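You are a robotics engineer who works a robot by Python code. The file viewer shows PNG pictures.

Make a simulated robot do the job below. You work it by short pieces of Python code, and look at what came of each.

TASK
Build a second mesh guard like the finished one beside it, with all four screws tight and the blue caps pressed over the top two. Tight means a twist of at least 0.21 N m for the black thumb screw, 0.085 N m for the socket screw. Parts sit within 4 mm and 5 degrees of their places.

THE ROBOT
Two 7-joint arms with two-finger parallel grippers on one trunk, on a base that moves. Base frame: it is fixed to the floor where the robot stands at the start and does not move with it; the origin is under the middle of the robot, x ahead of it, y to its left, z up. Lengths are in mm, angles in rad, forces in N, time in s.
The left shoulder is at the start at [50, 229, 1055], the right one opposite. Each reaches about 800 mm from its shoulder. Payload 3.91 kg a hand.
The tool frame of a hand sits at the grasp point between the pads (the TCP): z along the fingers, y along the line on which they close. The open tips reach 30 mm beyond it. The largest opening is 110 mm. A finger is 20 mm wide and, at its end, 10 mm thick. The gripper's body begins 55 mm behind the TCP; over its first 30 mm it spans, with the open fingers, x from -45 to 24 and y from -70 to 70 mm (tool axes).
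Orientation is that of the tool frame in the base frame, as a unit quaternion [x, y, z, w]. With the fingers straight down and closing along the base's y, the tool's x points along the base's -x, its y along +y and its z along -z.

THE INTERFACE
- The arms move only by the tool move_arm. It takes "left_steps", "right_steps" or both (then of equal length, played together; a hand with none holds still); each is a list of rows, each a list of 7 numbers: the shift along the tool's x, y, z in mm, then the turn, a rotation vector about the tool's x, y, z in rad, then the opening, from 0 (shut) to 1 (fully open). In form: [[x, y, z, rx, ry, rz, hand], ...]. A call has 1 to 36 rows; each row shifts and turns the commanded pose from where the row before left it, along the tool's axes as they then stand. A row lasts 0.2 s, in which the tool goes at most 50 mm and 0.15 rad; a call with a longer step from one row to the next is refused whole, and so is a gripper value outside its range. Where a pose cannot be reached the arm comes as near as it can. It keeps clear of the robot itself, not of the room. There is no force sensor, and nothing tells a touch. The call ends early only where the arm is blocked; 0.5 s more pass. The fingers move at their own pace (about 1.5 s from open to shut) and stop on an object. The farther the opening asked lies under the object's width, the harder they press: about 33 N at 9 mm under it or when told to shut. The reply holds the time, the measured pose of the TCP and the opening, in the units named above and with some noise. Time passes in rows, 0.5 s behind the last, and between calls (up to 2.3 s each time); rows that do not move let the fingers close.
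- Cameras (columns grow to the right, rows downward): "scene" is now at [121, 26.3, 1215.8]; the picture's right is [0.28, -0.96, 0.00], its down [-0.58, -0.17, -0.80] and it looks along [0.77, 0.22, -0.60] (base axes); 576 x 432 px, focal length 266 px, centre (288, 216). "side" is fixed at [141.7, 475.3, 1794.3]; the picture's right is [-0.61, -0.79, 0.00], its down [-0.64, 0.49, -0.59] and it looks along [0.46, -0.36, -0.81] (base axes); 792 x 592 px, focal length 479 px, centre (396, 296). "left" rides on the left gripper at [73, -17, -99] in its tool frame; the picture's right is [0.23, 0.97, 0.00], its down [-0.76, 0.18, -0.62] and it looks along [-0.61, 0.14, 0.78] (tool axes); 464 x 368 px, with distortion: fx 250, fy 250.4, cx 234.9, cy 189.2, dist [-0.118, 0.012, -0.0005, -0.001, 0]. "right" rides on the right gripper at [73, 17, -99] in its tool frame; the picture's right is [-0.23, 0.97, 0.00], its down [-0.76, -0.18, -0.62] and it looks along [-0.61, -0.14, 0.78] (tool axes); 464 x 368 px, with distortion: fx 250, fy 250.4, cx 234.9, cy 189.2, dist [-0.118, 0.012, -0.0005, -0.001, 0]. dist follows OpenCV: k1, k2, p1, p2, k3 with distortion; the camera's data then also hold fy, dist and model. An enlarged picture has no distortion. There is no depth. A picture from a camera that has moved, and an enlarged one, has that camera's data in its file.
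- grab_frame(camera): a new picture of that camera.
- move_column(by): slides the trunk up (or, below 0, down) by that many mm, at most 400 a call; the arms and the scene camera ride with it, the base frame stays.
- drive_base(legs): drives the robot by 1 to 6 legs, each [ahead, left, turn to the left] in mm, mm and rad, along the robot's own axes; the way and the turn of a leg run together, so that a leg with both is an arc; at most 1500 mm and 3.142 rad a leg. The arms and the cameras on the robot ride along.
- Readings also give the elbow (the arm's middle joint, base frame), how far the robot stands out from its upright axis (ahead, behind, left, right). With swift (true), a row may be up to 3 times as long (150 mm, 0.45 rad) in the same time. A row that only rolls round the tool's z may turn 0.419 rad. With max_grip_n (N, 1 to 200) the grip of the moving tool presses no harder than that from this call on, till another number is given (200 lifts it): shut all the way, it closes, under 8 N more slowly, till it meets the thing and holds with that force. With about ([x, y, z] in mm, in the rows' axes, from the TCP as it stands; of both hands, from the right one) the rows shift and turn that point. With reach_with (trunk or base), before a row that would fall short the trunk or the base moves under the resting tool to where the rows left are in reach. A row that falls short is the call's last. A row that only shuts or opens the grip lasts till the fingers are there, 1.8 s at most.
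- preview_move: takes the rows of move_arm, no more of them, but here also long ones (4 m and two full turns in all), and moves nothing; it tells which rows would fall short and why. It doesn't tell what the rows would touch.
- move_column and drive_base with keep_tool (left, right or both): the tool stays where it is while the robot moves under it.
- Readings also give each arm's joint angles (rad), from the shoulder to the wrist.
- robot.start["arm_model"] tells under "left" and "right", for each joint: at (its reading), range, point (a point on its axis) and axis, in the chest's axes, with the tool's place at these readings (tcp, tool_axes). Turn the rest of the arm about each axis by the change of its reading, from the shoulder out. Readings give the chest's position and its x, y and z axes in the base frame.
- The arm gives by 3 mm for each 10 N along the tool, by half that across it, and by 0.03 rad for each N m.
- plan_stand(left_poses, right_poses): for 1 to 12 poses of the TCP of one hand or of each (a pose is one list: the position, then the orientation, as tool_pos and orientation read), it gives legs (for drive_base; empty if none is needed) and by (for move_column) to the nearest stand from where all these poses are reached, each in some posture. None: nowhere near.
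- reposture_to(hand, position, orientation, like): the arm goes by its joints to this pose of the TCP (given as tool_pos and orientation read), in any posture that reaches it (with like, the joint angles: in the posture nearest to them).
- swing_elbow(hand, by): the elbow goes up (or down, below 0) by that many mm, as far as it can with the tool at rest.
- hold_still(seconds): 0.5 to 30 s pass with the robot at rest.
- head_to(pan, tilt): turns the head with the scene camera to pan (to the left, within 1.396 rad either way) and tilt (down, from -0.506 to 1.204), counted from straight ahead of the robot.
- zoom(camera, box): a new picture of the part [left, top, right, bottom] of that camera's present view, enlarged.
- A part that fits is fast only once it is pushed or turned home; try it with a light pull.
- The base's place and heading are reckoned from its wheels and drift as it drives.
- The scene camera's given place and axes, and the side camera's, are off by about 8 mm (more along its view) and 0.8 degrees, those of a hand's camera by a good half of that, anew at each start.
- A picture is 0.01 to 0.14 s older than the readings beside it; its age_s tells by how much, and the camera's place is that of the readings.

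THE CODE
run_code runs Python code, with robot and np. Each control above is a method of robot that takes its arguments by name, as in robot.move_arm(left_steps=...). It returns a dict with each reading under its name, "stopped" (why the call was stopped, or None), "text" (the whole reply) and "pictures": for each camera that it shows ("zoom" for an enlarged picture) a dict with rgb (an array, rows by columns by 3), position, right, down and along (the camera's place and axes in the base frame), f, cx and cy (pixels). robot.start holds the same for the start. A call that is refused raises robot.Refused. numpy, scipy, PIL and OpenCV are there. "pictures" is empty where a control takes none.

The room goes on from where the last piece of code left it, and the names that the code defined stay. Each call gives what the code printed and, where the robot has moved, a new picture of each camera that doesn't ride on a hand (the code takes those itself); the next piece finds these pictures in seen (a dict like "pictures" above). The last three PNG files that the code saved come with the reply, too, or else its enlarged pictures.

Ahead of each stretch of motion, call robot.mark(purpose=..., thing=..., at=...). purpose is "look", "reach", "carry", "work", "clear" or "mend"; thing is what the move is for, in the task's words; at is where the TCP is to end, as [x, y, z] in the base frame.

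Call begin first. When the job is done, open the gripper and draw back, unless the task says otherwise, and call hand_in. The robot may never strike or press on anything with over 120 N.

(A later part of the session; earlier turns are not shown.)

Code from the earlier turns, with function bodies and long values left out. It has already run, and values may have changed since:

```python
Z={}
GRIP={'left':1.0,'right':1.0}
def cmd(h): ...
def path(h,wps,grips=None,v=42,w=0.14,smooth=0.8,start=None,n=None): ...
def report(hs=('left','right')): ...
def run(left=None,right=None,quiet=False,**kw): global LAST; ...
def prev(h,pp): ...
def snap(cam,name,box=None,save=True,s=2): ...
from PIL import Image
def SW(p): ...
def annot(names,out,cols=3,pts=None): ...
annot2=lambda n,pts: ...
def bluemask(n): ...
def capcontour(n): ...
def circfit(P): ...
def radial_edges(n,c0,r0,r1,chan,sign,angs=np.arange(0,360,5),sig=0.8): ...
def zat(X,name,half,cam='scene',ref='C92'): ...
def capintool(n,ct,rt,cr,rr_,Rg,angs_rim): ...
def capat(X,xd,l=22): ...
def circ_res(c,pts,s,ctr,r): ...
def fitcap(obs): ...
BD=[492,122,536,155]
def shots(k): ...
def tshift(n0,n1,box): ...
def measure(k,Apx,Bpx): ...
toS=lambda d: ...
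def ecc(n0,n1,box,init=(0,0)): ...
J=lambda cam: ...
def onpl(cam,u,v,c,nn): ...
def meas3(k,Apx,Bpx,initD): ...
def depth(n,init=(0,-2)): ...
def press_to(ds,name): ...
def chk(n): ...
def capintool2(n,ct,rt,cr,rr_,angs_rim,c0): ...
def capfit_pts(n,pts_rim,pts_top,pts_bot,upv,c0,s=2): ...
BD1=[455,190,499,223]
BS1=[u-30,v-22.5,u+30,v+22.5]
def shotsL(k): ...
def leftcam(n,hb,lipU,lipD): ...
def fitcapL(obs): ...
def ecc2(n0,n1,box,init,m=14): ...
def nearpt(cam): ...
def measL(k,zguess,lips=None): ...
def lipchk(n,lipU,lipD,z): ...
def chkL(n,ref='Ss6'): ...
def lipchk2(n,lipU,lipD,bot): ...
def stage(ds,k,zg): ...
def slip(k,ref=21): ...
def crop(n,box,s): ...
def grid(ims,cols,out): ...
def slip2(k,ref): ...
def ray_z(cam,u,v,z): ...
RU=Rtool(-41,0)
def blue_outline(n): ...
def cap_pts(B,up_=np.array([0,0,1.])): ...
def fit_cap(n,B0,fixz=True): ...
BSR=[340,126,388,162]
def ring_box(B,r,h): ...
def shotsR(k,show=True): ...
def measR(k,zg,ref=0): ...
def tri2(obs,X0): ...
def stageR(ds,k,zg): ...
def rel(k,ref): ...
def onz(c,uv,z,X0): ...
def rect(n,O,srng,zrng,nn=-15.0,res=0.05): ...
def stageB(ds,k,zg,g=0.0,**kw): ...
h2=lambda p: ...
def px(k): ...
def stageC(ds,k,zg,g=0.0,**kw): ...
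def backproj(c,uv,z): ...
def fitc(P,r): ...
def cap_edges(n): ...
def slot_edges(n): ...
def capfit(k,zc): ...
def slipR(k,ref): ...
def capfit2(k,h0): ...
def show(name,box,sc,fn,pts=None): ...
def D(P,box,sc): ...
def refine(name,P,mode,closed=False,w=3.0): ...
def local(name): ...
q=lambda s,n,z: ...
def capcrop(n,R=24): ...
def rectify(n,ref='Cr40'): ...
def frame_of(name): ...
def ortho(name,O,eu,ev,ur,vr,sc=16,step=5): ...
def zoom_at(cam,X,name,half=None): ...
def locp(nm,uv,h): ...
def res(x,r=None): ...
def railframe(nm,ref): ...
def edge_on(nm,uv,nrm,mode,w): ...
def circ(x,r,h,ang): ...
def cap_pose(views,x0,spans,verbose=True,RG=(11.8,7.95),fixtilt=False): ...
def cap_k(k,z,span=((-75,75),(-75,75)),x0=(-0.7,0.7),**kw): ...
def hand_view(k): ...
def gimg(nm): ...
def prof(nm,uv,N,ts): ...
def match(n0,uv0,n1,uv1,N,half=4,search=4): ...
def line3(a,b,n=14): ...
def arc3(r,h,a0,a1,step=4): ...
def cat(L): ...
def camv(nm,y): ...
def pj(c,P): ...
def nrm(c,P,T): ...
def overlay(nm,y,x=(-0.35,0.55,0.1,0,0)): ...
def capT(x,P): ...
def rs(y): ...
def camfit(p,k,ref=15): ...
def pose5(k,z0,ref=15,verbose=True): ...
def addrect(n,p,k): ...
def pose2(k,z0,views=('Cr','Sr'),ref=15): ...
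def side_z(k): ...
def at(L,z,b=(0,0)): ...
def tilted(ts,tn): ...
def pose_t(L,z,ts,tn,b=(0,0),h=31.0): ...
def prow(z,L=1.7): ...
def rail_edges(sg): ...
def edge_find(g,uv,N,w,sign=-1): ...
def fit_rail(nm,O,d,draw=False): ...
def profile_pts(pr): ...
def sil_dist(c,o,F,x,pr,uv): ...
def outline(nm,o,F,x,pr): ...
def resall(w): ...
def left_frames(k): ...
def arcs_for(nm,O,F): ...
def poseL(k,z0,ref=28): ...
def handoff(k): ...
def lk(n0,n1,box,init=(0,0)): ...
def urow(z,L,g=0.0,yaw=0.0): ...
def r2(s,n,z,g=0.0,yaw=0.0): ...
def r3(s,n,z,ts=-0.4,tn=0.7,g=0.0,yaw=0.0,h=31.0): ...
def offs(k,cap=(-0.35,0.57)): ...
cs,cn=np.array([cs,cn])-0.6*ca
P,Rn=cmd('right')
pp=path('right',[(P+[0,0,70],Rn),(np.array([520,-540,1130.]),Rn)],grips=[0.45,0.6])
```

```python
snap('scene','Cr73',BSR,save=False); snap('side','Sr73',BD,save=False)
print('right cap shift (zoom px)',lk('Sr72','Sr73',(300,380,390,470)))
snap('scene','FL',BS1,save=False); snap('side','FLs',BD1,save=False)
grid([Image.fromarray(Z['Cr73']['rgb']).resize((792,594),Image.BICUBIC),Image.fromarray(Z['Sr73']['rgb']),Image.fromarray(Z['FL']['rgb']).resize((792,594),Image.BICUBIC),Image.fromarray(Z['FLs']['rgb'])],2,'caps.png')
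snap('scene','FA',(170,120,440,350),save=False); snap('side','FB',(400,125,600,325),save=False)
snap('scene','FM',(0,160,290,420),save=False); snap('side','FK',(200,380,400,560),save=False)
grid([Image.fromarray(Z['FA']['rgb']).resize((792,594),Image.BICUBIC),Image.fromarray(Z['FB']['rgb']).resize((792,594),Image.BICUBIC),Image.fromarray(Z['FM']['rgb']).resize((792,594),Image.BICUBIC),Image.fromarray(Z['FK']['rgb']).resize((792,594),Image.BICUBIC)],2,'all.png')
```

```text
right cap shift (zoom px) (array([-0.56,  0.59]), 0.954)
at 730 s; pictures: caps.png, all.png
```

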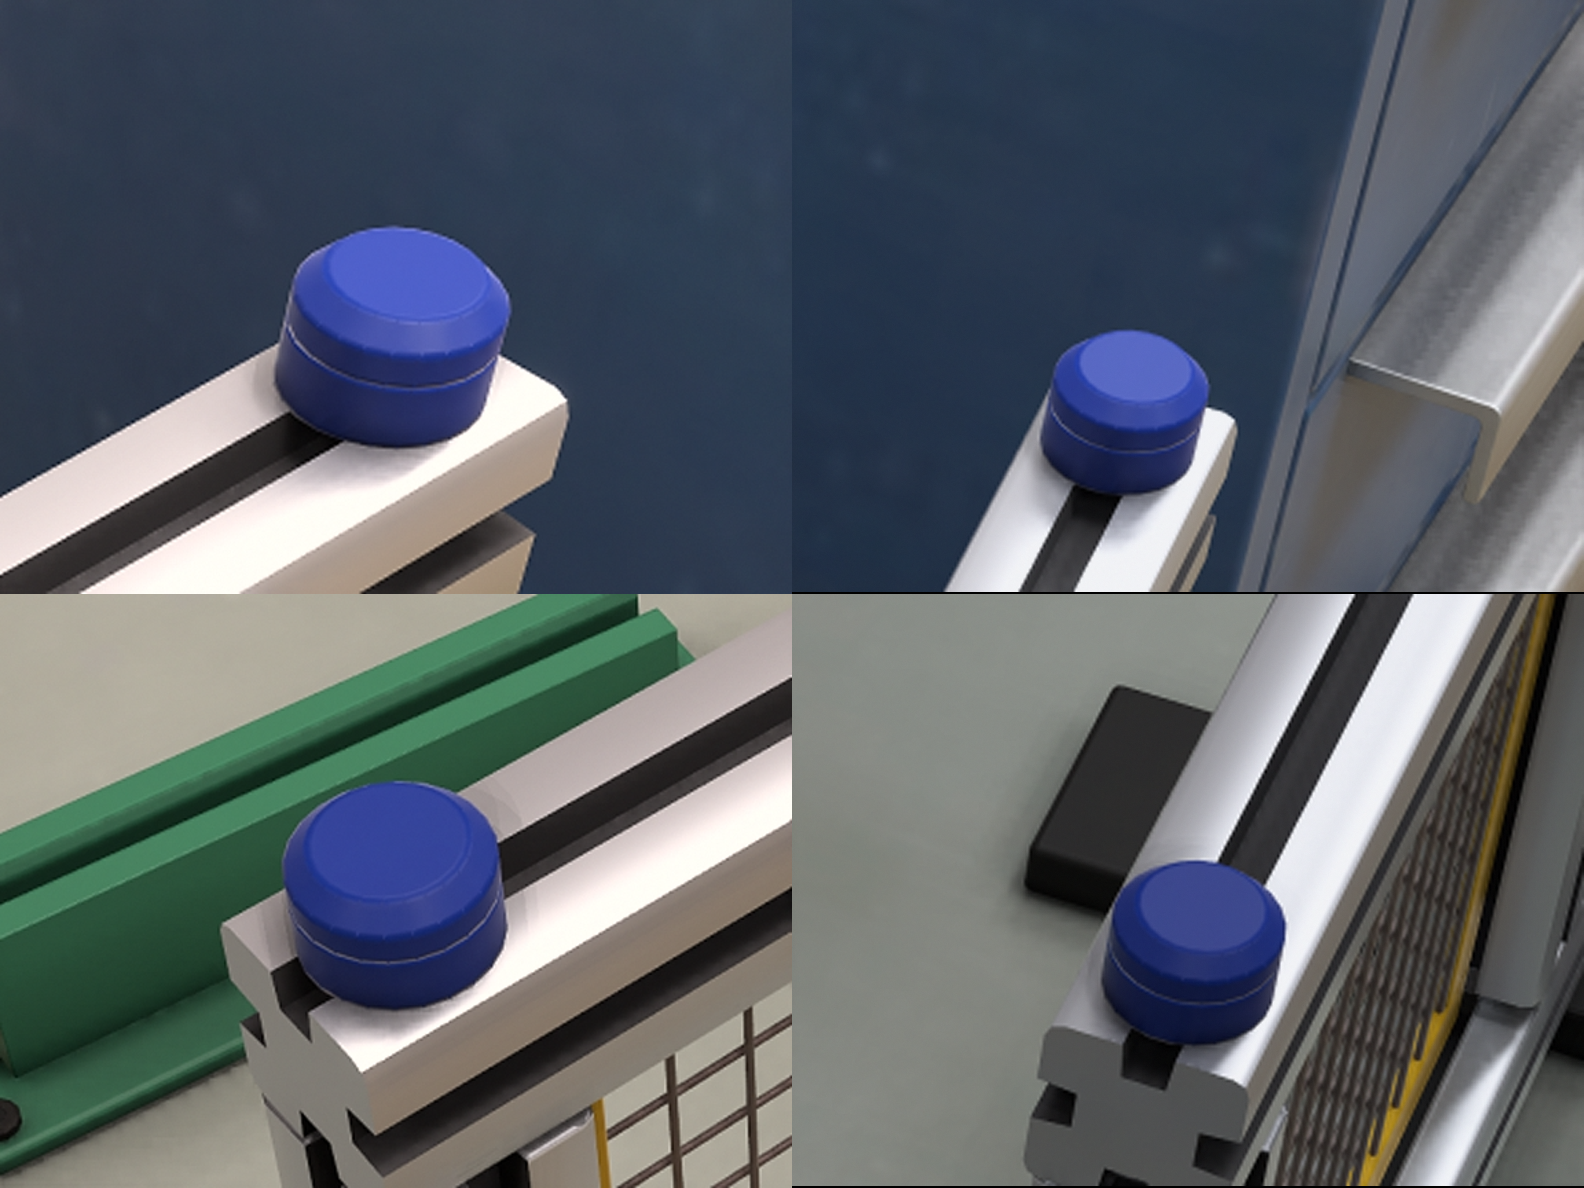

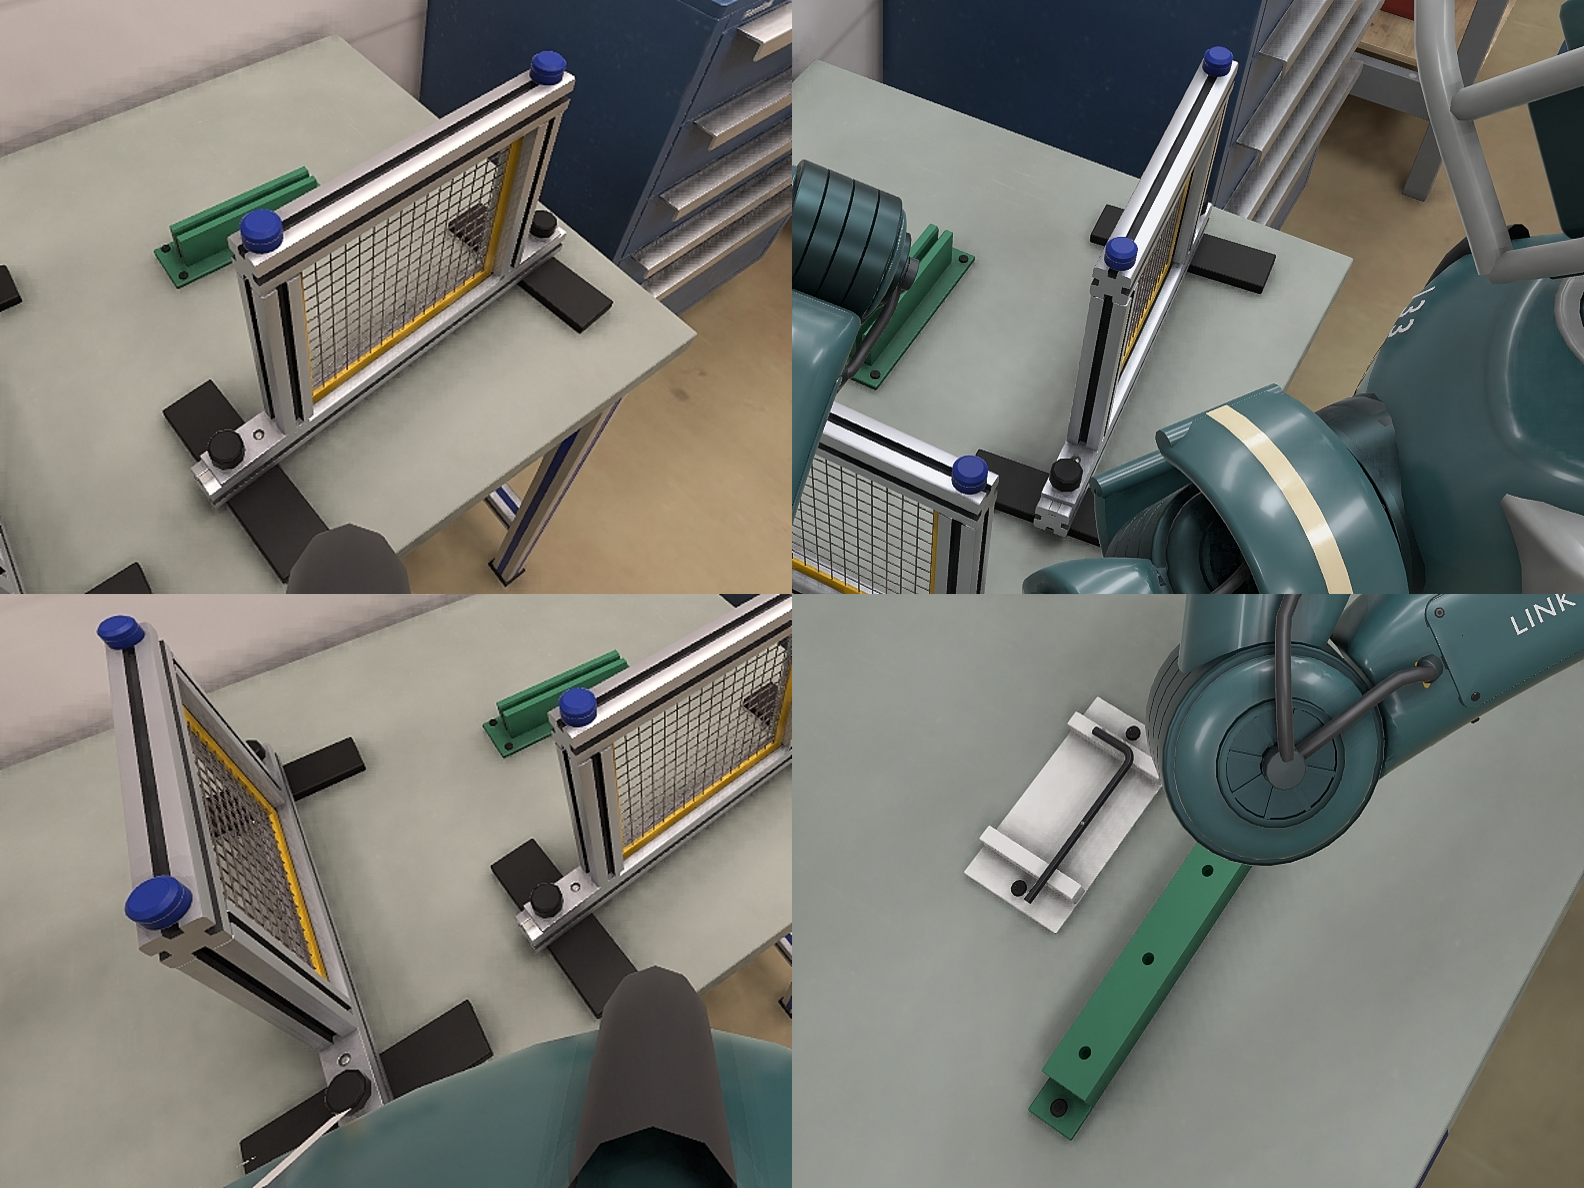

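Request:
hand_in()

```text
Handed in.
```

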